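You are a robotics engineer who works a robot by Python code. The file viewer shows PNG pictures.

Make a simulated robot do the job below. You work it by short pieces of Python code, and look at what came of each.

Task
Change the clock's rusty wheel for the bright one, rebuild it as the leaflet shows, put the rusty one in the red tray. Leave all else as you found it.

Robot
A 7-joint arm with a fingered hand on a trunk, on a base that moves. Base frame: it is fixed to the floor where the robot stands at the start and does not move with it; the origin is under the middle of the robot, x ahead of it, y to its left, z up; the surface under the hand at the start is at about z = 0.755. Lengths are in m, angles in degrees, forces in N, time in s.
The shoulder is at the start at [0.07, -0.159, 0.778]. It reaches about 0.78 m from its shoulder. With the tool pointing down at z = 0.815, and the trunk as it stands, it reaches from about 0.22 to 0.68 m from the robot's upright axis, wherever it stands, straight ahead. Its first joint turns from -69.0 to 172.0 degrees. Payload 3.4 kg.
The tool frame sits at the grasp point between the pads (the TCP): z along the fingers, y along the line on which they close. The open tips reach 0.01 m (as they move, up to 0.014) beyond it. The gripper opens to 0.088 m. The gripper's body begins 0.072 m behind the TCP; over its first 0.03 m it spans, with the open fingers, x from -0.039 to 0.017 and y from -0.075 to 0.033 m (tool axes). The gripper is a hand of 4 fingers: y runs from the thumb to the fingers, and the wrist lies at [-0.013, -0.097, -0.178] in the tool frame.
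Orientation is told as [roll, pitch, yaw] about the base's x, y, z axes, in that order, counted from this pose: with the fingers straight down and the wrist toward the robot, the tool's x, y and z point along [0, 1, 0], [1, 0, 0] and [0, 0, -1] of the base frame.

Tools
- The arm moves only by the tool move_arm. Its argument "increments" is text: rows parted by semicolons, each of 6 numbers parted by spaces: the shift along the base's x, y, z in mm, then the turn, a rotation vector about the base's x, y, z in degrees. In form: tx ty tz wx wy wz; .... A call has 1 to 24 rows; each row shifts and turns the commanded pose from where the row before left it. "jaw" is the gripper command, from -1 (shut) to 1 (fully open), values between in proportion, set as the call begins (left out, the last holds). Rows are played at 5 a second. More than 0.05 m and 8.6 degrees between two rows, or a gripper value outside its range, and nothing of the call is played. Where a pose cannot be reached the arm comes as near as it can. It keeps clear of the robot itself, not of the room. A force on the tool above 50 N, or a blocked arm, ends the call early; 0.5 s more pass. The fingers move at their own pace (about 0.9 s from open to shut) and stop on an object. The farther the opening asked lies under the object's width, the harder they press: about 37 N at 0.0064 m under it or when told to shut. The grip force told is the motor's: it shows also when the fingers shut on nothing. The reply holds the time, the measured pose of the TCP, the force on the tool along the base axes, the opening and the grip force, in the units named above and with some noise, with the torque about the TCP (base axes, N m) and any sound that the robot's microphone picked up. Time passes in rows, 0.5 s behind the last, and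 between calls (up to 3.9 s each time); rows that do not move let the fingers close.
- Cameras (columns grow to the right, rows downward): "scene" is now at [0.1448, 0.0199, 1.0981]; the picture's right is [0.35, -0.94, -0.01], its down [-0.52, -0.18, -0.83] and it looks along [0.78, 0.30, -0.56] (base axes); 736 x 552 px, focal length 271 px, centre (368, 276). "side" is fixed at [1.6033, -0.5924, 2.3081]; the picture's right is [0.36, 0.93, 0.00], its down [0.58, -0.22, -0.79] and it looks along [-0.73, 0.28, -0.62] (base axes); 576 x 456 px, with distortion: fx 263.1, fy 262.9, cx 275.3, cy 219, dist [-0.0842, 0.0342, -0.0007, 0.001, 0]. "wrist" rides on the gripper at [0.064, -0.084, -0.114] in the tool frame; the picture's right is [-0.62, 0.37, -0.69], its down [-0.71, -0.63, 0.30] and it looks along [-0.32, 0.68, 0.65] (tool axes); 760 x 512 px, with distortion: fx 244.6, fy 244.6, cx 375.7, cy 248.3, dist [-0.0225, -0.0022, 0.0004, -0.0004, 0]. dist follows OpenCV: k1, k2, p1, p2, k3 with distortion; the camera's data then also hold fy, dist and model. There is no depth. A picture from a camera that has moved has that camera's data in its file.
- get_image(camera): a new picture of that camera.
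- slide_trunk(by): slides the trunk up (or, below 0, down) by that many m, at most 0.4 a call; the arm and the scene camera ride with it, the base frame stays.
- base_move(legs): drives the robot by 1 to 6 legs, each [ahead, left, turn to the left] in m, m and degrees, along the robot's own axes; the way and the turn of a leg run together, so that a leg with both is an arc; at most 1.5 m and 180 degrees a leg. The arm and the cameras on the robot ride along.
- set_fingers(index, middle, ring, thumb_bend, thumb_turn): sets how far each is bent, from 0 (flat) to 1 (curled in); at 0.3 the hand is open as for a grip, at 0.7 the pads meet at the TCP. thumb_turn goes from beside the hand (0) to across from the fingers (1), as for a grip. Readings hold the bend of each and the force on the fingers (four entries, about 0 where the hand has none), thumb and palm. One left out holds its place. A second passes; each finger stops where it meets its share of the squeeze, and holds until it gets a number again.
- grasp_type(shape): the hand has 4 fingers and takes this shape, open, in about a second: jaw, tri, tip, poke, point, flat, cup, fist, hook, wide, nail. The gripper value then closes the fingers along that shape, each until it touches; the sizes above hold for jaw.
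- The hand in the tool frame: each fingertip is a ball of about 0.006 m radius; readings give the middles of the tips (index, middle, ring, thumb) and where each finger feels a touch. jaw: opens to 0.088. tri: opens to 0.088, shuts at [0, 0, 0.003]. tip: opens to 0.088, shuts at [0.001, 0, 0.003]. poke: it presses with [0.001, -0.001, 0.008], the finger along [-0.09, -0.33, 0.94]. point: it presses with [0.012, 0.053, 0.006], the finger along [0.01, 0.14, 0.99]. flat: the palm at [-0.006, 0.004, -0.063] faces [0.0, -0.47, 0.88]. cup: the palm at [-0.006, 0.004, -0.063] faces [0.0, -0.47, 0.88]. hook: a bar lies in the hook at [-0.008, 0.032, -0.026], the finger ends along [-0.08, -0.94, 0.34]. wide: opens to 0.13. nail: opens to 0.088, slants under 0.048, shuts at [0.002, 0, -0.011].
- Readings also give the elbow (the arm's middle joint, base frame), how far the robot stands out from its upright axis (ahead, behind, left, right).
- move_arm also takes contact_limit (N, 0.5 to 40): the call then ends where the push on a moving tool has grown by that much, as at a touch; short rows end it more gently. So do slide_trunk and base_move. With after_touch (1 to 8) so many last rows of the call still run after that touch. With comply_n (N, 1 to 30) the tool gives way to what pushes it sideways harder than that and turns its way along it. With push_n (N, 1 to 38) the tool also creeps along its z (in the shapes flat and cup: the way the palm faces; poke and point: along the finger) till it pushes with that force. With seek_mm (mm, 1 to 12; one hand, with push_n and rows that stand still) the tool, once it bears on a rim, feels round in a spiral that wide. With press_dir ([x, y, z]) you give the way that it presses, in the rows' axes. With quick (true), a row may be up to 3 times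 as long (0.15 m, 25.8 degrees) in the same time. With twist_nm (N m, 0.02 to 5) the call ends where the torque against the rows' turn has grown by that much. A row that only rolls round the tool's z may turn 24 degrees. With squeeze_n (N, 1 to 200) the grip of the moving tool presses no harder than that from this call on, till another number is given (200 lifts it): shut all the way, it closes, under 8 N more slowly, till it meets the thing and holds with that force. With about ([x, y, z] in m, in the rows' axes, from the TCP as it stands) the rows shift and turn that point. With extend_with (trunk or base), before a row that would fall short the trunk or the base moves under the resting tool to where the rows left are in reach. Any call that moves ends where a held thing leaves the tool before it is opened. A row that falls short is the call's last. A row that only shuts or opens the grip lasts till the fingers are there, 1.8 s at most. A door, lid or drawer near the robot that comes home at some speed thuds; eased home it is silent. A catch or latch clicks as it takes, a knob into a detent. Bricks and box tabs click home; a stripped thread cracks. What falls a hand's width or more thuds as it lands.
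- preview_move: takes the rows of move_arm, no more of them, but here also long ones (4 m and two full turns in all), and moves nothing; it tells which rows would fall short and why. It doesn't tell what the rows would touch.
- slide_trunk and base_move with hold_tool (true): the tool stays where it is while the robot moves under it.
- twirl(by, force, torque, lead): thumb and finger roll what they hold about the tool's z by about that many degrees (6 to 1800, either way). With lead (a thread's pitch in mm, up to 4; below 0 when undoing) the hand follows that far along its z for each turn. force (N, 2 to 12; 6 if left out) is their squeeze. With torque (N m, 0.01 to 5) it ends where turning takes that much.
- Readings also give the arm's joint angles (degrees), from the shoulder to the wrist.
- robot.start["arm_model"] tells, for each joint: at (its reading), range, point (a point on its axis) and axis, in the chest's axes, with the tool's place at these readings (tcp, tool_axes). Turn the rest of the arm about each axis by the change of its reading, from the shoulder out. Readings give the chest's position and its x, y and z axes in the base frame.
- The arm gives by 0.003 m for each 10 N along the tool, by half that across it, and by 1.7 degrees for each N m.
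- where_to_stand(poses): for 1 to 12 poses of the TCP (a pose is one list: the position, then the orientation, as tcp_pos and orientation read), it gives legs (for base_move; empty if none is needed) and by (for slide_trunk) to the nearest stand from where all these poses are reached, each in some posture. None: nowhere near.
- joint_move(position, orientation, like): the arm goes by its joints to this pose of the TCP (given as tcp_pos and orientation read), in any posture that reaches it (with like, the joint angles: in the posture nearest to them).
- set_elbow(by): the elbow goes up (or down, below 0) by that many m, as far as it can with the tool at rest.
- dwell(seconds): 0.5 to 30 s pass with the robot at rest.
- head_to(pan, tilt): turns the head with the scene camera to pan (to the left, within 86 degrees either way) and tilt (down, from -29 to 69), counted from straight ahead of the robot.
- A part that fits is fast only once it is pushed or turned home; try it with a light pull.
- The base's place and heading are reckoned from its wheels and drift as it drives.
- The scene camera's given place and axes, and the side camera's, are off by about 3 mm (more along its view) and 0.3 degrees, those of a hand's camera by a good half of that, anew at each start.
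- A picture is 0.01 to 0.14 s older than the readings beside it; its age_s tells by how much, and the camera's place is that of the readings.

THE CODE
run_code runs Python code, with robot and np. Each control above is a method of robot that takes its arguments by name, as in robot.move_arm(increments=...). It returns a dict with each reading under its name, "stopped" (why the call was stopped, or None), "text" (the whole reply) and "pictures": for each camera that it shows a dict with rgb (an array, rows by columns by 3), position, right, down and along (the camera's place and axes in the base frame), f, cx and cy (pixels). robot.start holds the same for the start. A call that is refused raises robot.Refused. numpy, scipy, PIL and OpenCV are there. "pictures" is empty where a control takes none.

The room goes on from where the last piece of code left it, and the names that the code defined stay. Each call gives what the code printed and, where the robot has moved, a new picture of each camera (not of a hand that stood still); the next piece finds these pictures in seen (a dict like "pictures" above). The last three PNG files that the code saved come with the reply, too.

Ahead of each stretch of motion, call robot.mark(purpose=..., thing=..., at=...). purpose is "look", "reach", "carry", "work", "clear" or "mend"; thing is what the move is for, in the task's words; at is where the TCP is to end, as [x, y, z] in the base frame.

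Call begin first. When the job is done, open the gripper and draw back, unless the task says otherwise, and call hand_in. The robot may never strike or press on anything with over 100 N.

Request:
begin()

```text
The code runs in /workdir/runs/start0.
clock: 0.0
tcp_pos: [0.5492, -0.0461, 1.0018]
orientation: [0.0, 0.2, -0.1]
wrist_force: [-0.2, -0.5, 0.2]
wrist_torque: [0.0, -0.01, -0.01]
grip_width: 0.0877
grip_force: 0.0
shape: jaw
bend: [0.3, 0.3, 0.3, 0.3, 0.97]
finger forces: [0.0, 0.0, 0.0, 0.1, 0.1, 0.0]
fingertips: [[0.005, 0.0497, 0.0025], [-0.0091, 0.05, 0.0025], [-0.023, 0.0499, 0.0001], [0.0003, -0.0499, 0.0013]]
joint angles: [156.3, -6.2, 17.6, 37.5, -13.0, -82.1, 15.5]
elbow: [0.2075, -0.1202, 1.0224]
trunk travel left (down, up): [-0.4, 0.44]
robot x, y, heading: [-0.0008, 0.0017, -0.1]
stands out: [0.613, 0.225, 0.233, 0.224]
chest position: [0.008, -0.0081, 0.7781]
chest axes: [[0.9999, 0.0001, -0.0105], [0.0, 0.9999, 0.0102], [0.0105, -0.0102, 0.9999]]
head pan, tilt: [20.5, 33.4]
at 0 s; pictures: scene, wrist, side
```

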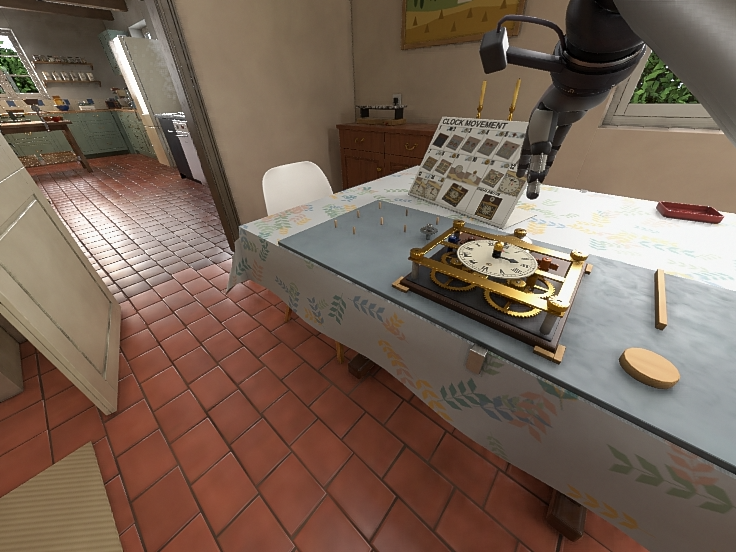

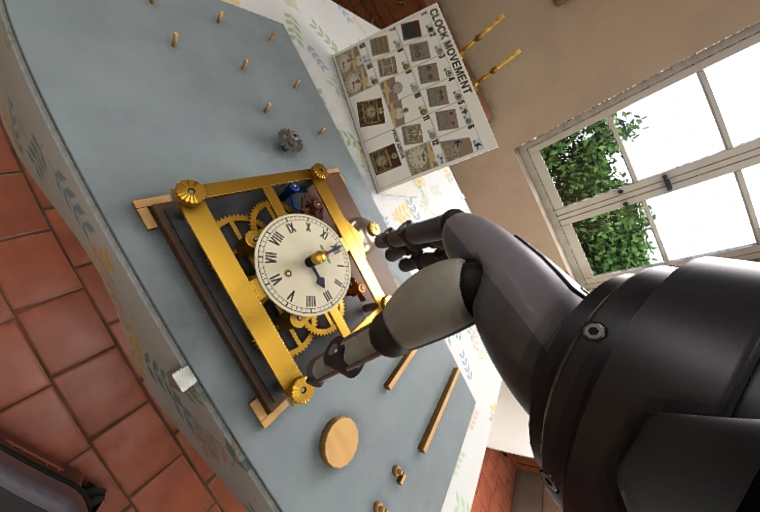

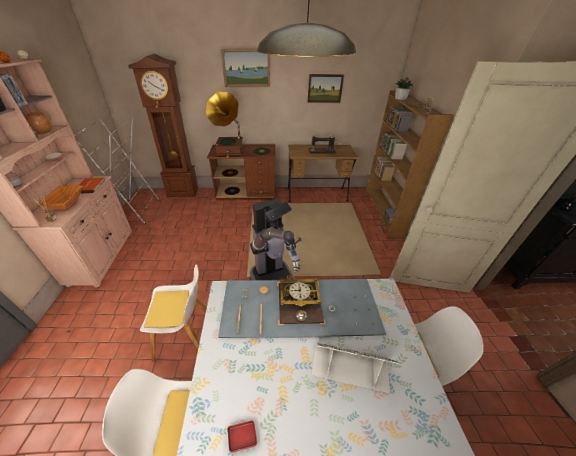

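```python
import numpy as np, cv2, os
from PIL import Image
print(robot.start.keys())
print(robot.start['text'] if 'text' in robot.start else '')
P=robot.start['pictures']
for k,v in P.items():
    print(k,{a:(b if a!='rgb' else b.shape) for a,b in v.items()})
print(robot.start['arm_model'])
def crop(p,x0,y0,x1,y1,s,name,rot=0):
    im=p['rgb'] if isinstance(p,dict) else p
    c=im[y0:y1,x0:x1]
    c=cv2.resize(c,None,fx=s,fy=s,interpolation=cv2.INTER_CUBIC)
    if rot: c=np.rot90(c,rot).copy()
    Image.fromarray(c).save(name)
crop(P['scene'],390,100,550,240,7,'a.png')
crop(P['scene'],380,200,620,380,5,'b.png')
crop(P['wrist'],320,0,510,200,6,'c.png',1)
```

```text
dict_keys(['stopped', 'text', 'clock', 'tcp_pos', 'orientation', 'wrist_force', 'wrist_torque', 'grip_width', 'grip_force', 'shape', 'bend', 'finger forces', 'fingertips', 'joint angles', 'elbow', 'trunk travel left (down, up)', 'robot x, y, heading', 'stands out', 'chest position', 'chest axes', 'head pan, tilt', 'pictures', 'arm_model'])
clock: 0.0
tcp_pos: [0.5492, -0.0461, 1.0018]
orientation: [0.0, 0.2, -0.1]
wrist_force: [-0.2, -0.5, 0.2]
wrist_torque: [0.0, -0.01, -0.01]
grip_width: 0.0877
grip_force: 0.0
shape: jaw
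bend: [0.3, 0.3, 0.3, 0.3, 0.97]
finger forces: [0.0, 0.0, 0.0, 0.1, 0.1, 0.0]
fingertips: [[0.005, 0.0497, 0.0025], [-0.0091, 0.05, 0.0025], [-0.023, 0.0499, 0.0001], [0.0003, -0.0499, 0.0013]]
joint angles: [156.3, -6.2, 17.6, 37.5, -13.0, -82.1, 15.5]
elbow: [0.2075, -0.1202, 1.0224]
trunk travel left (down, up): [-0.4, 0.44]
robot x, y, heading: [-0.0008, 0.0017, -0.1]
stands out: [0.613, 0.225, 0.233, 0.224]
chest position: [0.008, -0.0081, 0.7781]
chest axes: [[0.9999, 0.0001, -0.0105], [0.0, 0.9999, 0.0102], [0.0105, -0.0102, 0.9999]]
head pan, tilt: [20.5, 33.4]
scene {'position': array([0.1448, 0.0199, 1.0981]), 'right': array([ 0.3499, -0.9367, -0.0133]), 'down': array([-0.5243, -0.1841, -0.8314]), 'along': array([ 0.7763,  0.2978, -0.5555]), 'f': 271.1, 'cx': 368.0, 'cy': 276.0, 'age_s': 0.11, 'rgb': (552, 736, 3)}
wrist {'position': array([0.465 , 0.0186, 1.1152]), 'right': array([ 0.3674, -0.6198,  0.6934]), 'down': array([-0.6311, -0.7138, -0.3037]), 'along': array([ 0.6833, -0.326 , -0.6534]), 'f': 244.6, 'cx': 375.7, 'cy': 248.3, 'fy': 244.6, 'dist': array([-0.0225, -0.0022,  0.0004, -0.0004,  0.    ]), 'model': 'radial', 'age_s': 0.096, 'rgb': (512, 760, 3)}
side {'position': array([ 1.6033, -0.5924,  2.3081]), 'right': array([0.3603, 0.9328, 0.    ]), 'down': array([ 0.5771, -0.2229, -0.7856]), 'along': array([-0.7329,  0.2831, -0.6187]), 'f': 263.1, 'cx': 275.3, 'cy': 219.0, 'fy': 262.9, 'dist': array([-0.0842,  0.0342, -0.0007,  0.001 ,  0.    ]), 'model': 'radial', 'age_s': 0.11, 'rgb': (456, 576, 3)}
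{'at': [156.31, -6.21, 17.58, 37.53, -13.02, -82.12, 15.51], 'range': [[-66.0, 170.0], [-23.0, 147.0], [-147.0, 147.0], [2.0, 144.0], [-164.0, 164.0], [-115.0, 115.0], [-172.0, 172.0]], 'point': [[0.0618, -0.0842, 0.0004], [0.0618, -0.1508, 0.001], [0.0946, -0.141, 0.0777], [0.1956, -0.1095, 0.2449], [0.261, -0.0886, 0.3145], [0.4271, -0.0342, 0.4092], [0.461, -0.0351, 0.366]], 'axis': [[-0.0001, -0.9999, 0.0102], [0.9199, -0.0041, -0.3922], [0.3899, 0.1176, 0.9133], [-0.3181, 0.9479, 0.0138], [0.8357, 0.2735, 0.4763], [0.2091, -0.9603, 0.1846], [0.6176, -0.0167, -0.7863]], 'slides': [False, False, False, False, False, False, False], 'tcp': [0.5275, -0.0253, 0.2331], 'tool_axes': [[0.0012, 0.9998, -0.0203], [0.9998, -0.0008, 0.02], [0.02, -0.0203, -0.9996]]}
at 0 s; pictures: a.png, b.png, c.png
```

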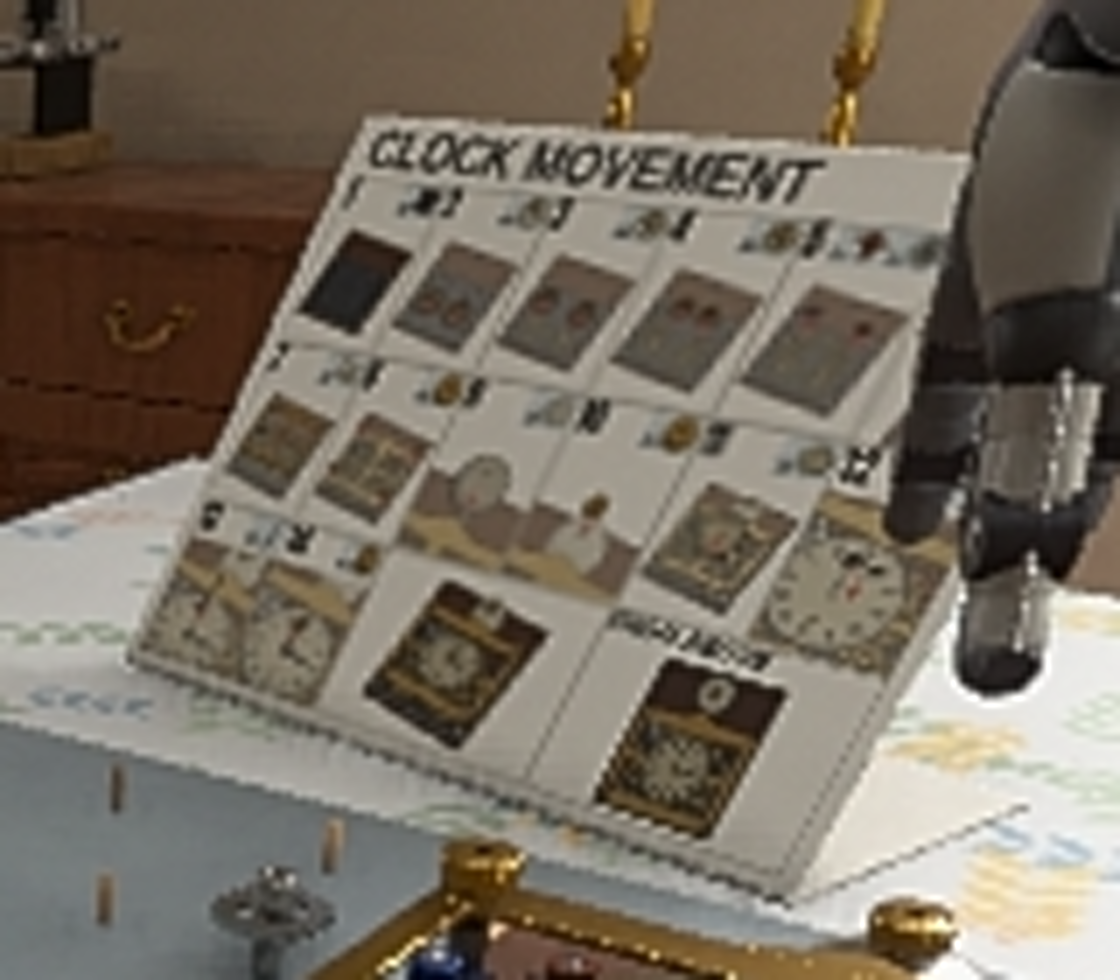

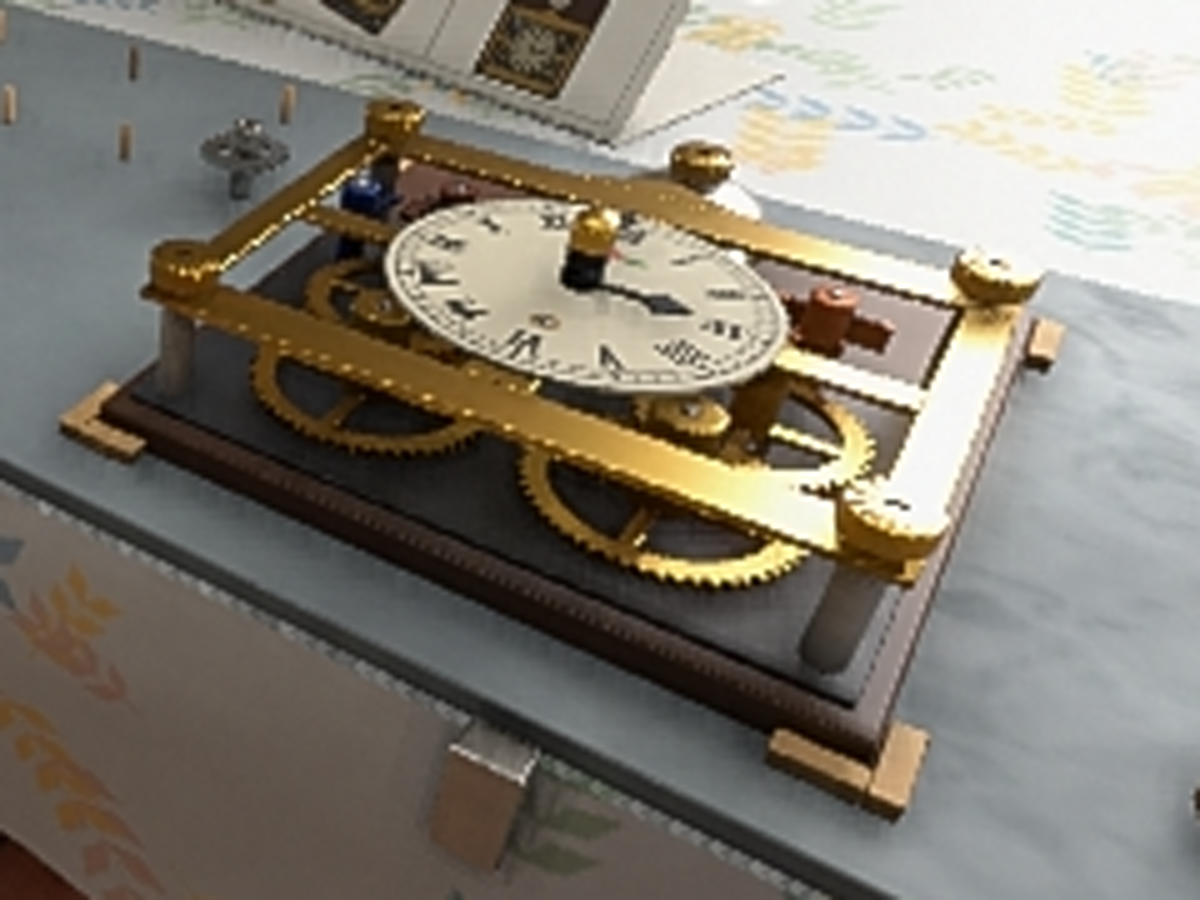

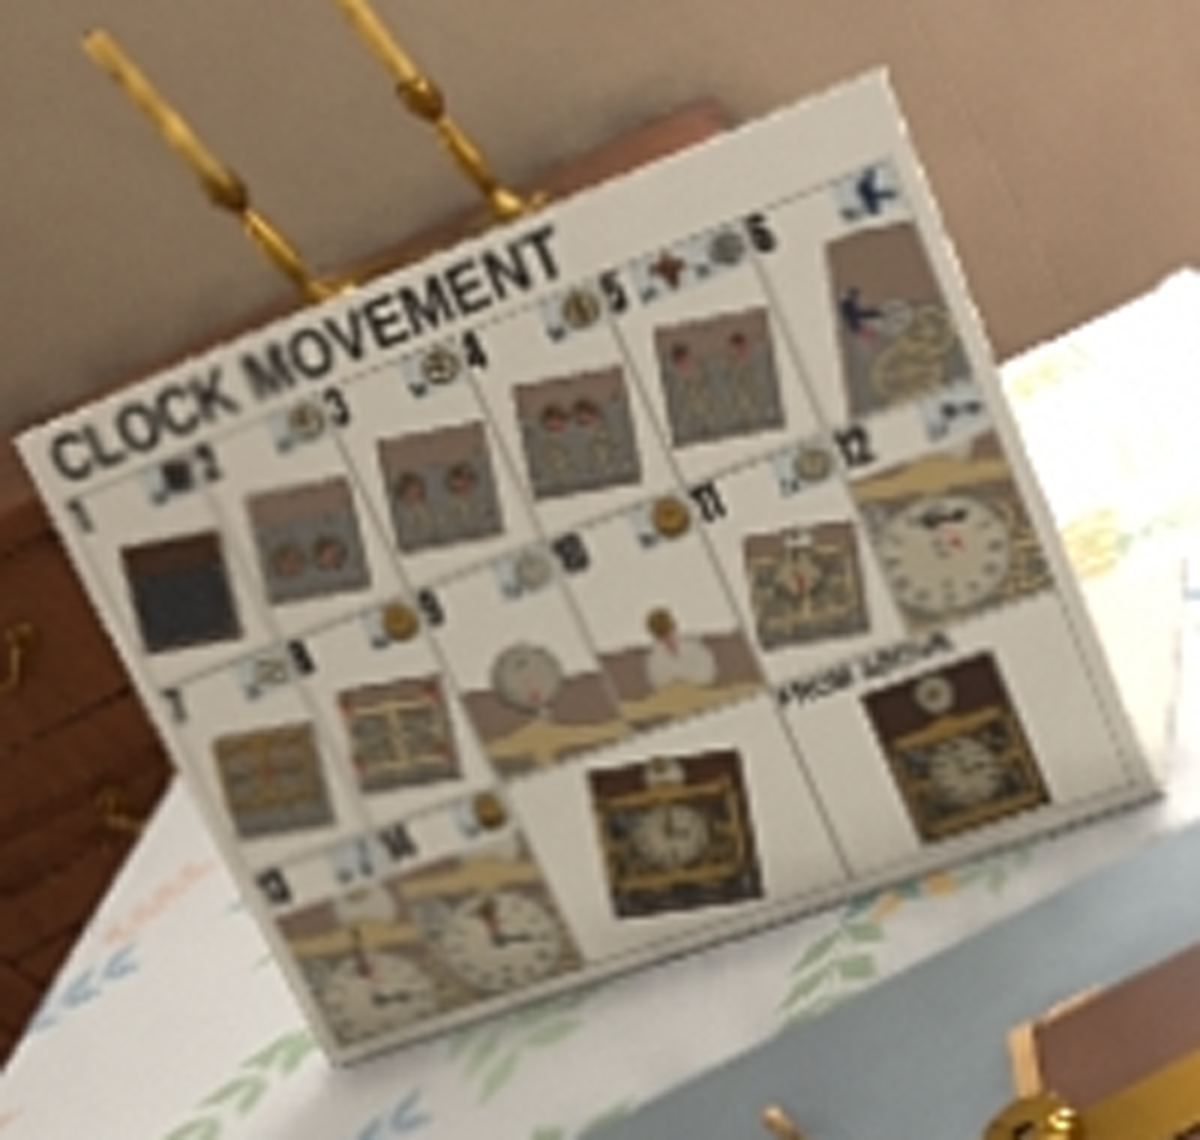

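```python
def avg(cam,n=6):
    ps=[robot.get_image(camera=cam) for i in range(n)]
    ps=[p['pictures'][cam] if 'pictures' in p else p for p in ps]
    q=dict(ps[-1]); q['rgb']=np.clip(np.mean([p['rgb'].astype(float) for p in ps],0)+.5,0,255).astype(np.uint8)
    return q
W0=avg('wrist'); S0=avg('scene'); D0=avg('side')
crop(W0,130,110,430,430,4,'a.png',0)
crop(W0,240,110,400,330,6,'b.png',1)
crop(D0,200,260,420,456,5,'c.png')
```

```text
at 0 s; pictures: a.png, b.png, c.png
```

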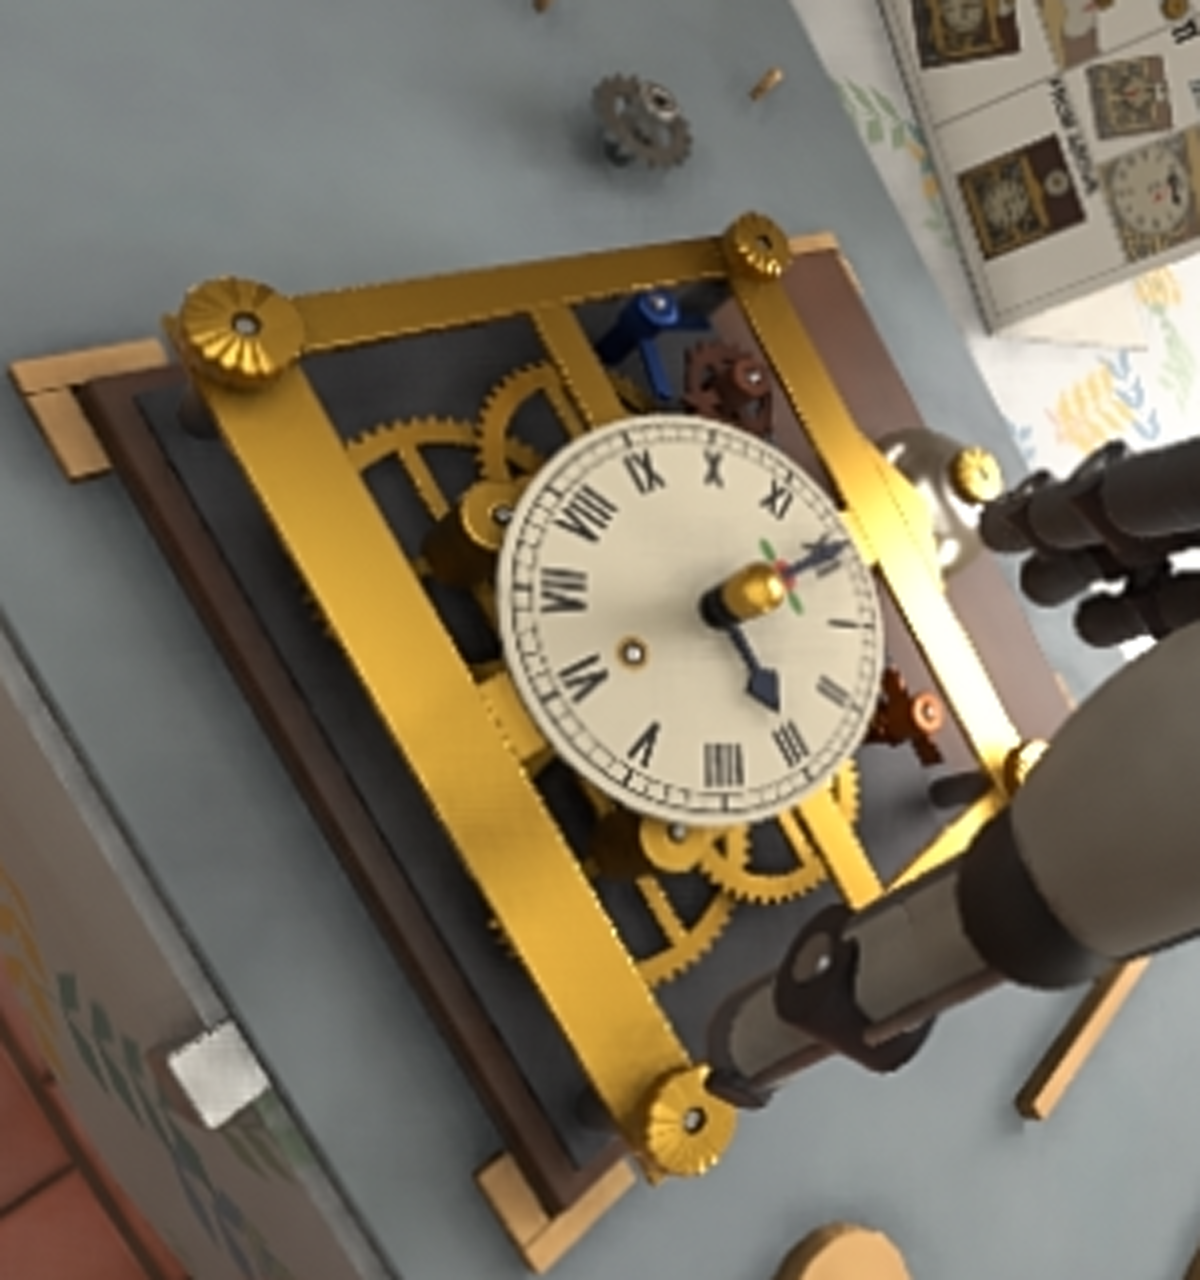

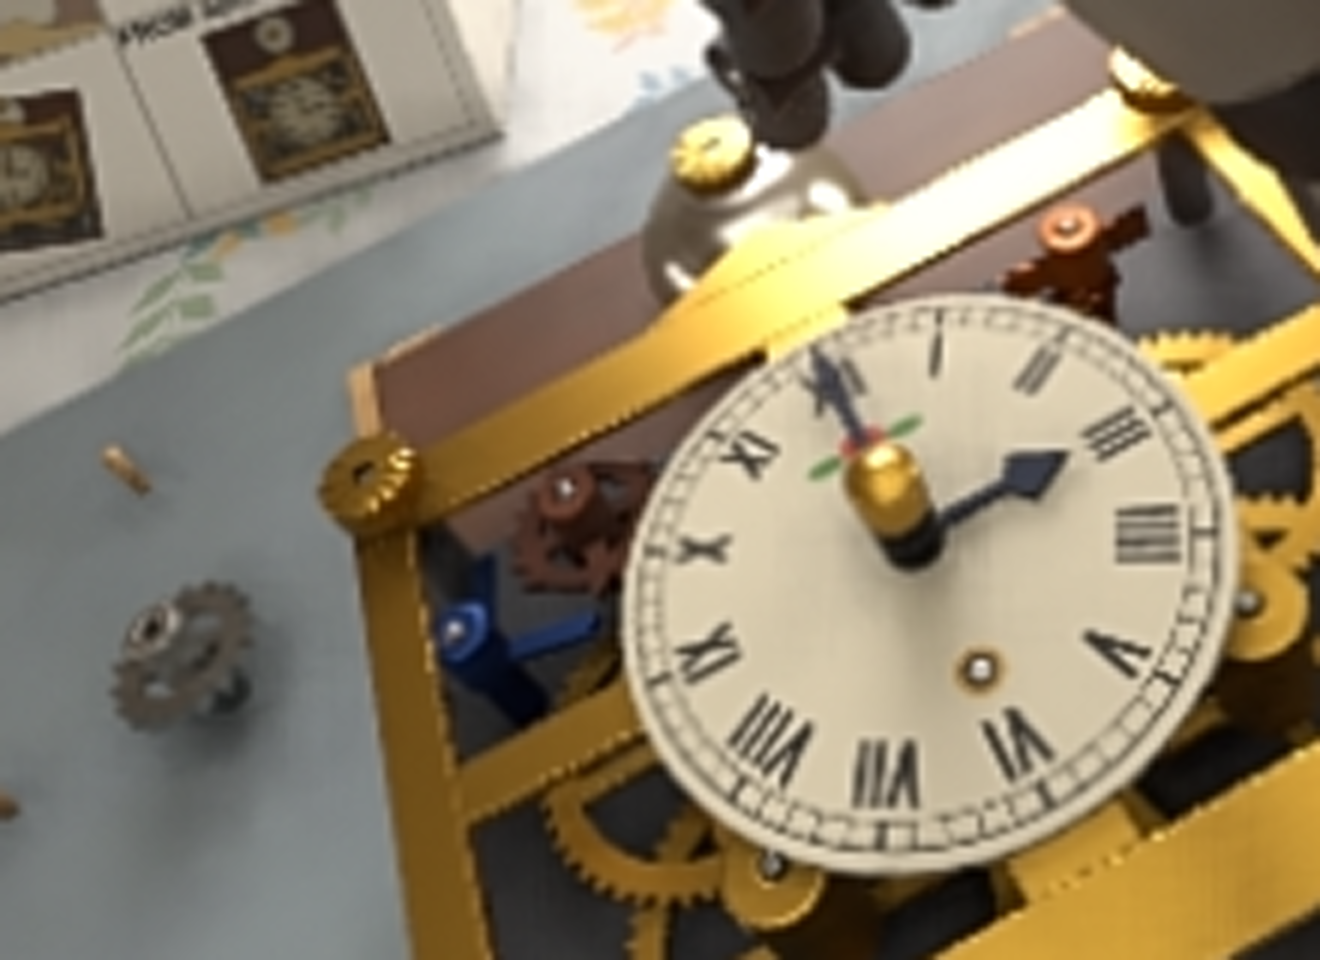

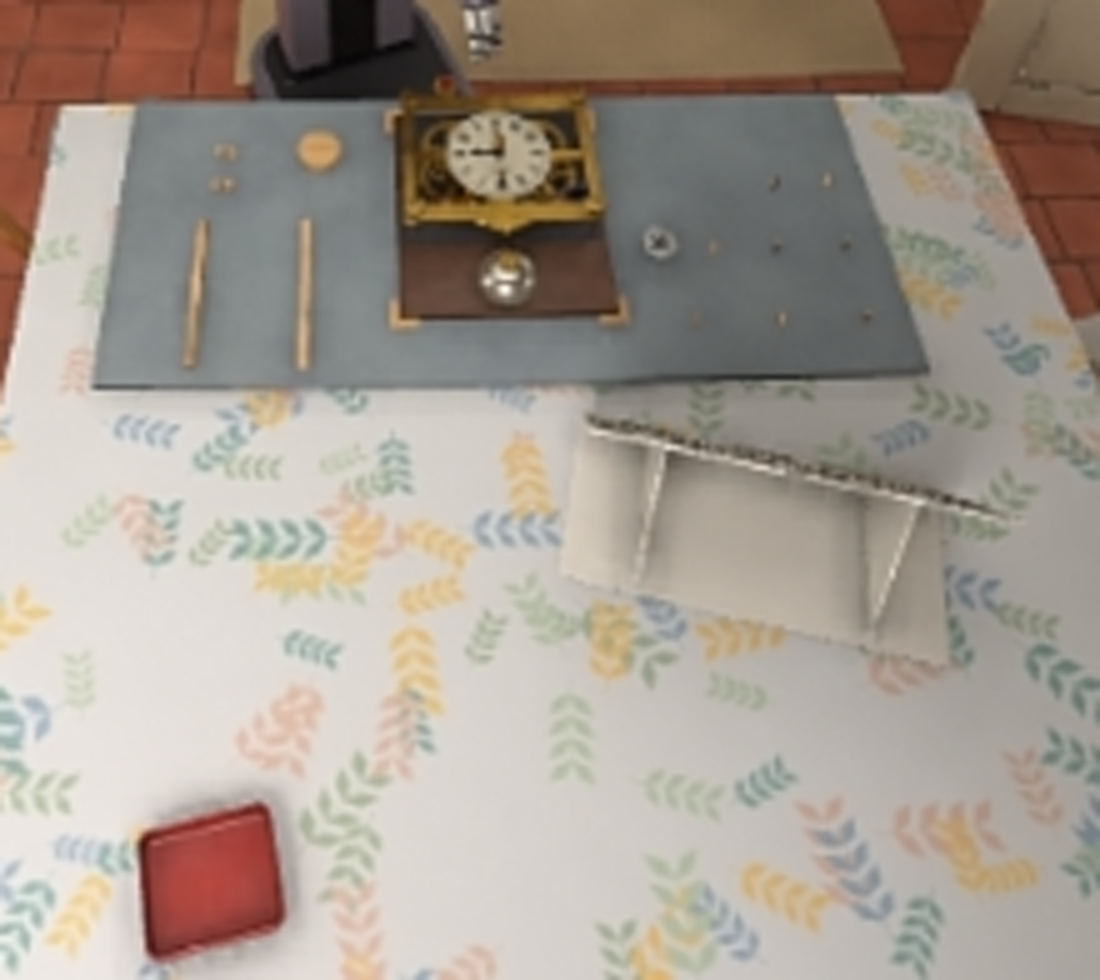

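```python
def camK(p):
    return np.array([[p['f'],0,p['cx']],[0,p.get('fy',p['f']),p['cy']],[0,0,1.]]), np.array(p.get('dist',np.zeros(5)),float)
def camR(p):
    R=np.array([p['right'],p['down'],p['along']],float)
    u,s,vt=np.linalg.svd(R); return u@vt
def ray(p,u,v):
    K,d=camK(p)
    n=cv2.undistortPointsIter(np.array([[[u,v]]],float),K,d,None,None,(3,50,1e-9))[0,0]
    r=camR(p).T@np.array([n[0],n[1],1.]); return np.array(p['position'],float), r/np.linalg.norm(r)
def onz(p,u,v,z):
    o,r=ray(p,u,v); return o+r*(z-o[2])/r[2]
def proj(p,X):
    K,d=camK(p); X=np.atleast_2d(np.array(X,float))
    c=(X-np.array(p['position']))@camR(p).T
    x=c[:,0]/c[:,2]; y=c[:,1]/c[:,2]; r2=x*x+y*y
    k=1+d[0]*r2+d[1]*r2*r2+d[4]*r2**3
    xd=x*k+2*d[2]*x*y+d[3]*(r2+2*x*x); yd=y*k+d[2]*(r2+2*y*y)+2*d[3]*x*y
    return np.stack([K[0,0]*xd+K[0,2],K[1,1]*yd+K[1,2]],1)
def tri(*obs):
    A=np.zeros((3,3));b=np.zeros(3);rs=[]
    for p,u,v in obs:
        o,r=ray(p,u,v);M=np.eye(3)-np.outer(r,r);A+=M;b+=M@o;rs.append((o,M))
    X=np.linalg.solve(A,b)
    return X,[float(np.linalg.norm(M@(X-o))) for o,M in rs]
def cp(x0,y0,s,u,v): return (x0+(u+.5)/s-.5, y0+(v+.5)/s-.5)
np.set_printoptions(precision=4,suppress=True,linewidth=150)
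w=lambda u,v:(W0,)+cp(130,110,4,u,v)
s=lambda u,v:(S0,)+cp(380,200,5,u,v)
pts={'nutNL':(w(246,324),s(181,255)),'nutNR':(w(694,1119),s(897,502)),'nutFL':(w(764,243),s(394,108)),'bellnut':(w(982,470),s(702,152)),
'anchor':(w(659,302),s(366,180)),'rusty':(w(753,378),s(457,190)),'fly':(w(929,711),s(838,295)),'bright':(w(660,100),s(246,124)),
'dialpin':(w(633,653),s(544,320)),'cap':(w(768,587),s(596,213)),'arbR':(w(677,831),s(689,411)),'pin':(w(775,75),s(289,88))}
for k,o in pts.items():
    X,e=tri(*o);print(k,X,np.round(e,4))
d=lambda u,v:(D0,)+cp(200,260,5,u,v)
print('tray',tri(d(212,880),(S0,689,211)))
print(onz(*d(212,880),0.76))
def ortho(p,z,x0,x1,y0,y1,res,name=None,grid=0.02):
    # top view: up = +x, left = +y
    xs=np.arange(x1,x0,-res); ys=np.arange(y1,y0,-res)
    XX,YY=np.meshgrid(xs,ys,indexing='ij')
    uv=proj(p,np.stack([XX.ravel(),YY.ravel(),np.full(XX.size,z)],1)).reshape(XX.shape+(2,)).astype(np.float32)
    im=cv2.remap(p['rgb'],uv[...,0],uv[...,1],cv2.INTER_CUBIC)
    if grid:
        ov=im.copy()
        for x in np.arange(np.ceil(x0/grid)*grid,x1,grid):
            r=int(round((x1-x)/res)); cv2.line(ov,(0,r),(im.shape[1],r),(0,255,255),1)
        for y in np.arange(np.ceil(y0/grid)*grid,y1,grid):
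            c=int(round((y1-y)/res)); cv2.line(ov,(c,0),(c,im.shape[0]),(0,255,255),1)
        im=cv2.addWeighted(im,.75,ov,.25,0)
        for x in np.arange(np.ceil(x0/grid)*grid,x1,grid):
            r=int(round((x1-x)/res)); cv2.putText(im,'%.3f'%x,(2,r-2),0,.4,(255,255,0),1)
        for y in np.arange(np.ceil(y0/grid)*grid,y1,grid):
            c=int(round((y1-y)/res)); cv2.putText(im,'%.3f'%y,(c+2,12),0,.4,(255,255,0),1)
    if name: Image.fromarray(im).save(name)
    return im
ortho(W0,0.76,0.35,0.9,-0.55,0.6,0.0008,'a.png',0.05);
ortho(D0,0.76,0.3,1.8,-0.8,0.9,0.0014,'b.png',0.1);
```

```text
nutNL [0.595  0.0949 0.8542] [0.0012 0.0012]
nutNR [ 0.5169 -0.123   0.8541] [0.0015 0.0015]
nutFL [0.7524 0.0337 0.8598] [0. 0.]
bellnut [ 0.7842 -0.0967  0.8434] [0.0016 0.0016]
anchor [0.7097 0.0399 0.8428] [0.001 0.001]
rusty [0.7237 0.0007 0.8375] [0.0003 0.0003]
fly [ 0.6773 -0.1365  0.8359] [0.0021 0.0021]
bright [0.8033 0.1042 0.8219] [0.0005 0.0005]
dialpin [ 0.6058 -0.0325  0.8455] [0.0006 0.0006]
cap [ 0.6355 -0.0438  0.8756] [0. 0.]
arbR [ 0.5789 -0.0799  0.8347] [0.001 0.001]
pin [0.8974 0.0947 0.8071] [0.0005 0.0005]
tray (array([ 1.27  , -0.6339,  0.7802]), [0.0016899995717530097, 0.001689999571753041])
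[ 1.2665 -0.633   0.76  ]
at 0 s; pictures: a.png, b.png
```

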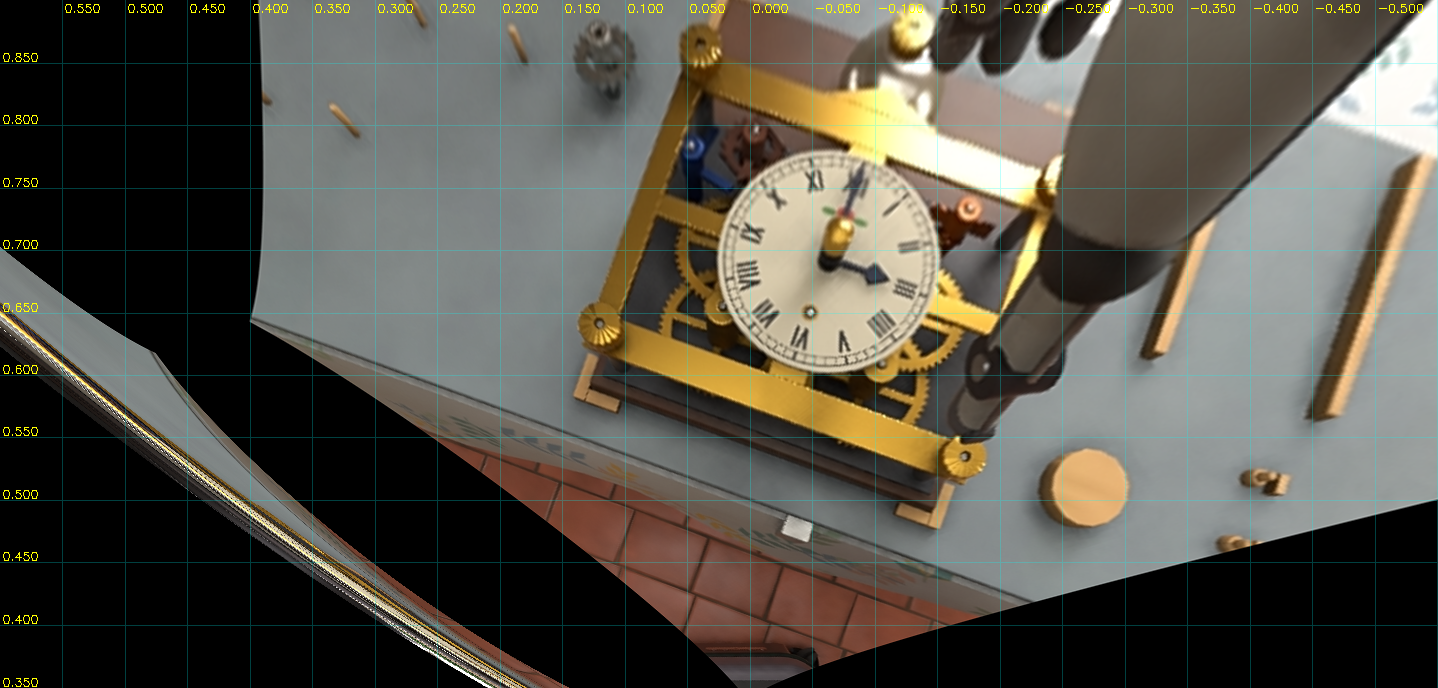

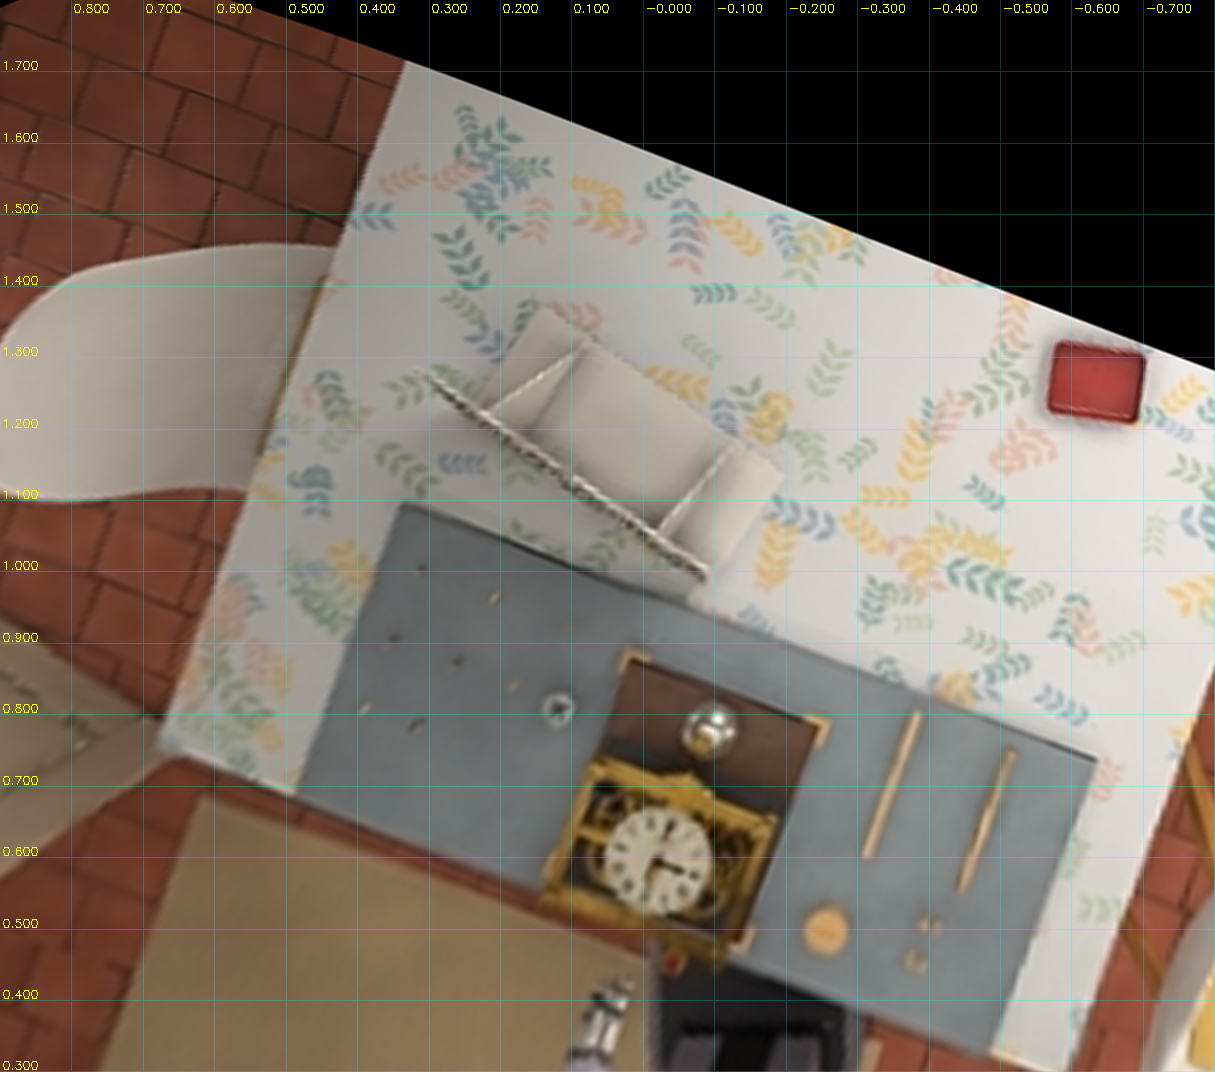

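```python
from scipy.spatial.transform import Rotation as Rot
from scipy.optimize import least_squares
TH=np.radians(-19.8)
U=np.array([np.cos(TH),np.sin(TH),0]);V=np.array([-np.sin(TH),np.cos(TH),0]);Z=np.array([0,0,1.])
def uv(X): X=np.array(X); return np.array([X@U,X@V,X[2]])
def xy(u,v,z): return u*U+v*V+z*Z
for px in [(362,378),(348,372),(566,538),(585,530),(548,520),(340,362)]:
    print(px,uv(onz(S0,*px,0.0)))
for px in [(280,243),(735,467),(560,381),(240,226)]:
    print('edge',px,uv(onz(S0,*px,0.76)))
# dial rim
rim=[(497,605),(690,413),(884,625),(705,825),(553,475),(830,480),(835,760),(560,765)]
for z in (0.838,0.845):
    Q=np.array([onz(*w(*r),z) for r in rim])
    f=least_squares(lambda a:np.hypot(Q[:,0]-a[0],Q[:,1]-a[1])-a[2],[.63,-.04,.06]);print(z,f.x,f.fun)
R0=np.array([[0,1,0],[1,0,0],[0,0,-1.]]).T
def Rtool(o): return Rot.from_euler('xyz',o,degrees=True).as_matrix()@R0
AM=robot.start['arm_model']
def fk(q):
    R=np.eye(3);t=np.zeros(3);pts=[]
    for i in range(7):
        a=np.array(AM['axis'][i]);a/=np.linalg.norm(a);p=np.array(AM['point'][i])
        pts.append(R@p+t)
        Ri=Rot.from_rotvec(a*np.radians(q[i]-AM['at'][i])).as_matrix()
        t=R@(p-Ri@p)+t;R=R@Ri
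    return R@np.array(AM['tcp'])+t,R@np.array(AM['tool_axes']).T,pts
print(fk(AM['at'])[:2])
print(np.array(robot.start['chest axes']).T@np.array(AM['tcp'])+robot.start['chest position'])
lo=np.array(AM['range'])[:,0];hi=np.array(AM['range'])[:,1]
def ik(p,R,q0):
    def f(q):
        t,Rr,_=fk(q); return np.r_[(t-p)*1000,Rot.from_matrix(Rr@R.T).as_rotvec()*300,0.01*((q-(lo+hi)/2)/(hi-lo)*2)**3*30]
    r=least_squares(f,np.clip(q0,lo+1,hi-1),bounds=(lo,hi),max_nfev=60)
    return r.x,np.linalg.norm(r.fun[:6])
T={'cap':(0.612,0.176,.87),'nNR':(.528,.06,.85),'nNL':(.528,.29,.85),'nFL':(.696,.29,.85),'nFR':(.696,.06,.85),'pinA':(.625,.56,.8),'pinB':(.628,.643,.8),'pinC':(.835,.527,.8),'pinD':(.73,.64,.8),'rest':(.56,-.2,.78),'rail':(.78,-.155,.8)}
for h in (0,0.15,0.3):
  for bv in (0.3,):
    print('trunk',h,bv)
    for k,t in T.items():
        p=np.array([t[0]-0.19-0.008,t[1]-bv+0.008,t[2]-0.778-h]);out=[]
        q=np.array(AM['at'])
        for yaw in (-45,0,45,90):
            q1,e=ik(p,Rtool([0,0,yaw]),q)
            out.append('%4.0f/%3.0f'%(e,np.min(np.minimum(q1-lo,hi-q1))))
        print(k,out)
```

```text
(362, 378) [0.7027 0.6093 0.    ]
(348, 372) [0.6847 0.6825 0.    ]
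(566, 538) [ 0.6792 -0.2154  0.    ]
(585, 530) [ 0.7363 -0.2555  0.    ]
(548, 520) [ 0.6908 -0.1656  0.    ]
(340, 362) [0.7015 0.7534 0.    ]
edge (280, 243) [0.4842 0.694  0.76  ]
edge (735, 467) [ 0.4798 -0.1471  0.76  ]
edge (560, 381) [0.4804 0.0171 0.76  ]
edge (240, 226) [0.4743 0.8944 0.76  ]
0.838 [ 0.6433 -0.0447  0.07  ] [ 0.0007 -0.0006 -0.0005  0.0007 -0.0041  0.0042 -0.0039  0.0035]
0.845 [ 0.6388 -0.0431  0.0682] [ 0.0007 -0.0006 -0.0005  0.0007 -0.004   0.0041 -0.0038  0.0034]
(array([ 0.5275, -0.0253,  0.2331]), array([[ 0.0012,  0.9998,  0.02  ],
       [ 0.9998, -0.0008, -0.0203],
       [-0.0203,  0.02  , -0.9996]]))
[ 0.5379 -0.0357  1.0054]
trunk 0 0.3
cap ['   0/  6', '   0/ 18', '   0/ 10', '   0/ 27']
nNR ['   0/  0', '   0/ 11', '   0/ 20', '   0/ 13']
nNL ['   0/ 11', '   0/ 11', '   0/ 18', '   0/  9']
nFL ['   0/  8', '   0/  4', '   0/ 10', '   0/ 28']
nFR ['   0/  0', '   0/  4', '   0/ 34', '   0/ 14']
pinA ['  53/  0', '   0/  3', '   0/ 12', '   0/ 12']
pinB [' 120/  0', '  58/  0', '  15/  0', '  26/  0']
pinC [' 108/  0', '  56/  0', '  48/  0', '  91/  3']
pinD [' 142/  0', '  82/  0', '  51/  0', '  74/  0']
rest ['   0/  7', '   0/  7', '   0/ 10', '  10/  0']
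rail ['   0/ 27', '   0/ 33', '  42/  9', ' 101/  4']
trunk 0.15 0.3
cap ['   0/  7', '   0/  8', '   0/  4', '   0/ 18']
nNR ['  60/  0', '  10/  0', '   0/ 11', '   0/ 27']
nNL ['   0/ 14', '   0/  2', '   0/  2', '   0/ 16']
nFL ['   0/ 15', '   0/ 11', '   0/ 20', '   0/ 36']
nFR ['   0/  8', '   0/  4', '   0/ 46', '   0/ 35']
pinA ['  43/  0', '   0/  4', '   0/ 10', '   0/ 14']
pinB [' 112/  0', '  51/  0', '   2/  0', '   7/  0']
pinC ['  89/  0', '  34/  0', '  24/  0', '  68/  2']
pinD [' 128/  0', '  67/  0', '  32/  0', '  54/  0']
rest ['   0/  5', '   0/ 11', '   0/ 10', '   0/ 10']
rail ['   0/ 35', '   0/ 36', '  17/  9', '  75/  9']
trunk 0.3 0.3
cap ['   0/ 13', '   0/  6', '   0/ 15', '   0/ 33']
nNR ['  29/  0', '  26/  0', '   0/  3', '   0/  8']
nNL ['   0/ 11', '   6/  0', '   4/  0', '   0/ 13']
nFL ['   0/ 11', '   0/  9', '   0/ 37', '   0/ 47']
nFR ['   0/ 13', '   0/ 27', '   0/ 44', '   0/ 51']
pinA ['  46/  0', '   0/  2', '   0/  6', '   0/ 11']
pinB [' 114/  0', '  53/  0', '   5/  0', '  12/  0']
pinC ['  94/  0', '  40/  0', '  31/  0', '  74/  1']
pinD [' 132/  0', '  72/  0', '  38/  0', '  60/  0']
rest ['   0/ 35', '   0/ 21', '   0/ 27', '   0/ 26']
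rail ['   0/ 49', '   0/ 53', '  22/  9', '  79/  9']
at 0 s; pictures: none, as the robot has not moved
```

```python
def ikm(p,R,q0):
    def f(q):
        t,Rr,_=fk(q); m=np.minimum(q-lo,hi-q)
        return np.r_[(t-p)*1000,Rot.from_matrix(Rr@R.T).as_rotvec()*300,0.02*np.maximum(0,40-m)]
    r=least_squares(f,np.clip(q0,lo+1,hi-1),bounds=(lo,hi),max_nfev=150)
    return r.x,np.linalg.norm(r.fun[:6])
T={'cap':(0.612,0.176,.87),'nNR':(.528,.06,.85),'nNL':(.528,.29,.85),'nFL':(.696,.29,.85),'nFR':(.696,.06,.85),'bright':(.719,.372,.815),'pin1':(.728,.456,.815),'pinA':(.625,.56,.815),'dial':(.557,-.07,.79),'rail':(.78,-.155,.79)}
import time;t0=time.time()
for bu,bv,h in [(0.15,0.3,0),(0.15,0.3,0.12),(0.15,0.3,0.24),(0.19,0.3,0.0),(0.19,0.3,0.12)]:
    print(bu,bv,h)
    for k,t in T.items():
        p=np.array([t[0]-bu-0.019,t[1]-bv+0.018,t[2]-0.778-h]);out=[]
        q=np.array(AM['at'])
        for yaw in (-30,0,45,90):
            q1,e=ikm(p,Rtool([0,0,yaw]),q)
            out.append('%3.0f/%3.0f/%4.2f'%(e,np.min(np.minimum(q1-lo,hi-q1)),fk(q1)[2][3][2]+.778+h))
        print('  ',k,out)
print(time.time()-t0)
```

```text
0.15 0.3 0
   cap ['  0/ 17/0.98', '  0/ 26/0.93', '  0/ 36/0.91', '  0/ 26/0.93']
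   nNR ['  0/  2/0.88', '  0/ 14/0.85', '  0/ 23/0.83', '  0/ 14/0.86']
   nNL ['  0/ 15/1.01', '  0/ 24/0.97', '  0/ 29/0.92', '  0/ 40/0.92']
   nFL ['  0/ 27/0.99', '  0/ 32/0.98', '  0/ 35/0.96', '  0/ 32/0.95']
   nFR ['  0/ 15/0.98', '  0/ 34/0.91', '  0/ 35/0.90', '  0/  9/0.94']
   bright ['  0/ 17/0.96', '  0/ 30/0.96', '  0/ 37/0.95', '  0/ 25/0.91']
   pin1 [' 14/  0/0.89', '  0/ 11/0.92', '  0/ 20/0.92', ' 19/  5/0.88']
   pinA [' 49/  0/0.92', '  9/  0/0.92', '  0/ 11/0.92', '  0/  3/0.90']
   dial ['  0/  0/1.03', '  0/  3/0.99', '  0/ 21/0.80', '  0/  5/0.84']
   rail ['  0/ 37/0.92', '  0/ 16/0.89', ' 53/  9/0.86', '112/  7/0.86']
0.15 0.3 0.12
   cap ['  0/ 24/1.06', '  0/ 21/1.01', '  0/ 29/1.01', '  0/ 40/1.01']
   nNR ['  0/  3/0.95', '  0/  5/0.91', '  0/ 17/0.91', '  0/ 27/0.93']
   nNL ['  0/ 19/1.11', '  0/ 11/1.07', '  0/ 11/1.01', '  0/ 25/1.03']
   nFL ['  0/ 36/1.08', '  0/ 33/1.09', '  0/ 38/1.06', '  0/ 40/1.06']
   nFR ['  0/ 27/1.05', '  0/  7/1.15', '  0/ 40/0.99', '  0/ 31/1.04']
   bright ['  0/ 22/1.03', '  0/ 31/1.05', '  0/ 37/1.05', '  0/ 35/0.98']
   pin1 ['  0/  3/0.99', '  0/ 18/0.98', '  0/ 27/1.00', '  0/ 15/0.95']
   pinA [' 37/  0/0.97', '  0/  1/1.00', '  0/ 15/0.97', '  0/ 13/0.96']
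   dial ['  0/ 12/1.15', '  0/ 14/1.13', '  0/ 26/1.11', '  0/ 19/0.92']
   rail ['  0/ 38/1.03', '  0/ 43/1.01', ' 32/  9/0.93', ' 92/  9/0.93']
0.15 0.3 0.24
   cap ['  0/ 16/1.21', '  0/ 13/1.19', '  0/ 21/1.10', '  0/ 40/1.13']
   nNR [' 18/  0/1.26', ' 12/  0/1.28', '  0/ 11/1.27', '  0/ 28/1.02']
   nNL ['  0/ 12/1.20', '  0/  4/1.17', '  0/  4/1.14', '  0/ 19/1.15']
   nFL ['  0/ 34/1.16', '  0/ 37/1.19', '  0/ 40/1.18', '  0/ 40/1.15']
   nFR ['  0/ 30/1.17', '  0/ 21/1.24', '  0/ 47/1.09', '  0/ 44/1.10']
   bright ['  0/ 24/1.07', '  0/ 31/1.10', '  0/ 37/1.11', '  0/ 37/1.05']
   pin1 ['  0/  5/1.03', '  0/ 19/1.03', '  0/ 25/1.07', '  0/ 18/1.01']
   pinA [' 35/  0/1.00', '  0/  2/1.03', '  0/ 15/1.02', '  0/ 14/1.00']
   dial ['  0/ 14/1.23', '  0/ 20/1.21', '  0/ 28/1.19', '  0/ 37/1.04']
   rail ['  0/ 52/1.11', '  0/ 47/1.08', ' 31/  9/1.00', ' 89/  9/1.00']
0.19 0.3 0.0
   cap ['  0/ 13/0.97', '  0/ 22/0.93', '  0/ 33/0.90', '  0/ 26/0.91']
   nNR ['  0/  0/0.88', '  0/ 10/0.83', '  0/ 20/0.82', '  0/ 12/0.84']
   nNL ['  0/ 12/1.01', '  0/ 21/0.98', '  0/ 22/0.92', '  0/ 33/0.92']
   nFL ['  0/ 25/1.00', '  0/ 29/0.98', '  0/ 33/0.96', '  0/ 36/0.95']
   nFR ['  0/ 20/0.92', '  0/ 29/0.89', '  0/ 33/0.89', '  0/ 16/0.93']
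   bright ['  0/ 22/0.98', '  0/ 35/0.97', '  0/ 37/0.96', '  0/ 36/0.92']
   pin1 ['  0/  1/0.93', '  0/ 17/0.95', '  0/ 27/0.94', '  0/ 16/0.90']
   pinA [' 41/  0/0.94', '  0/  0/0.95', '  0/ 14/0.94', '  0/ 12/0.92']
   dial ['  0/  0/1.04', '  0/  1/0.99', '  0/ 19/0.79', '  0/  2/0.82']
   rail ['  0/ 29/0.98', '  0/ 34/0.95', ' 28/  9/0.87', ' 86/  3/0.86']
0.19 0.3 0.12
   cap ['  0/ 16/1.06', '  0/ 13/1.01', '  0/ 20/0.97', '  0/ 37/0.99']
   nNR [' 15/  0/0.93', '  8/  0/0.91', '  0/ 11/0.90', '  0/ 24/0.91']
   nNL ['  0/ 13/1.11', '  0/  5/1.07', '  0/  4/1.01', '  0/ 17/1.02']
   nFL ['  0/ 34/1.09', '  0/ 32/1.09', '  0/ 38/1.05', '  0/ 40/1.05']
   nFR ['  0/  9/1.09', '  0/  0/1.17', '  0/ 40/0.97', '  0/ 33/1.01']
   bright ['  0/ 24/1.06', '  0/ 34/1.07', '  0/ 39/1.07', '  0/ 40/1.02']
   pin1 ['  0/  7/1.02', '  0/ 21/1.01', '  0/ 30/1.02', '  0/ 26/0.97']
   pinA [' 32/  0/0.99', '  0/  2/1.02', '  0/ 17/0.99', '  0/ 17/0.98']
   dial ['  0/  5/1.14', '  0/ 10/1.12', '  0/ 25/1.12', '  0/ 17/0.91']
   rail ['  0/ 33/1.08', '  0/ 35/1.06', '  6/  9/0.93', ' 64/  9/0.93']
109.55221486091614
at 0 s; pictures: none, as the robot has not moved
```

```python
robot.mark(purpose='reach',thing='clock',at=list(xy(0.70,0.254,1.0)))
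r=robot.base_move(legs=[[0.2006,0.2707,-19.8]])
print(r['text'])
r=robot.head_to(pan=-5,tilt=40)
print(r['head pan, tilt'], uv(r['tcp_pos']))
```

```text
clock: 2.5
tcp_pos: [0.75, 0.0142, 0.9991]
orientation: [-0.1, 0.1, -19.3]
wrist_force: [0.3, 0.2, 0.5]
wrist_torque: [-0.03, 0.01, 0.0]
grip_width: 0.0877
grip_force: 0.0
shape: jaw
bend: [0.3, 0.3, 0.3, 0.3, 0.97]
finger forces: [0.0, 0.0, 0.1, 0.1, 0.1, 0.1]
fingertips: [[0.005, 0.0497, 0.0025], [-0.0091, 0.05, 0.0025], [-0.023, 0.0499, 0.0001], [0.0003, -0.0499, 0.0013]]
joint angles: [154.5, -5.2, 17.3, 36.3, -13.1, -82.1, 14.6]
elbow: [0.4089, 0.0507, 1.0157]
trunk travel left (down, up): [-0.4, 0.44]
robot x, y, heading: [0.2459, 0.2356, -19.2]
stands out: [0.612, 0.234, 0.259, 0.249]
chest position: [0.2478, 0.2367, 0.7764]
chest axes: [[0.9442, -0.3295, -0.0007], [0.3295, 0.9442, 0.0004], [0.0005, -0.0006, 1.0]]
head pan, tilt: [20.5, 33.4]
[-4.9, 40.0] [0.7008 0.2674 0.9992]
at 4 s; pictures: scene, wrist, side
```

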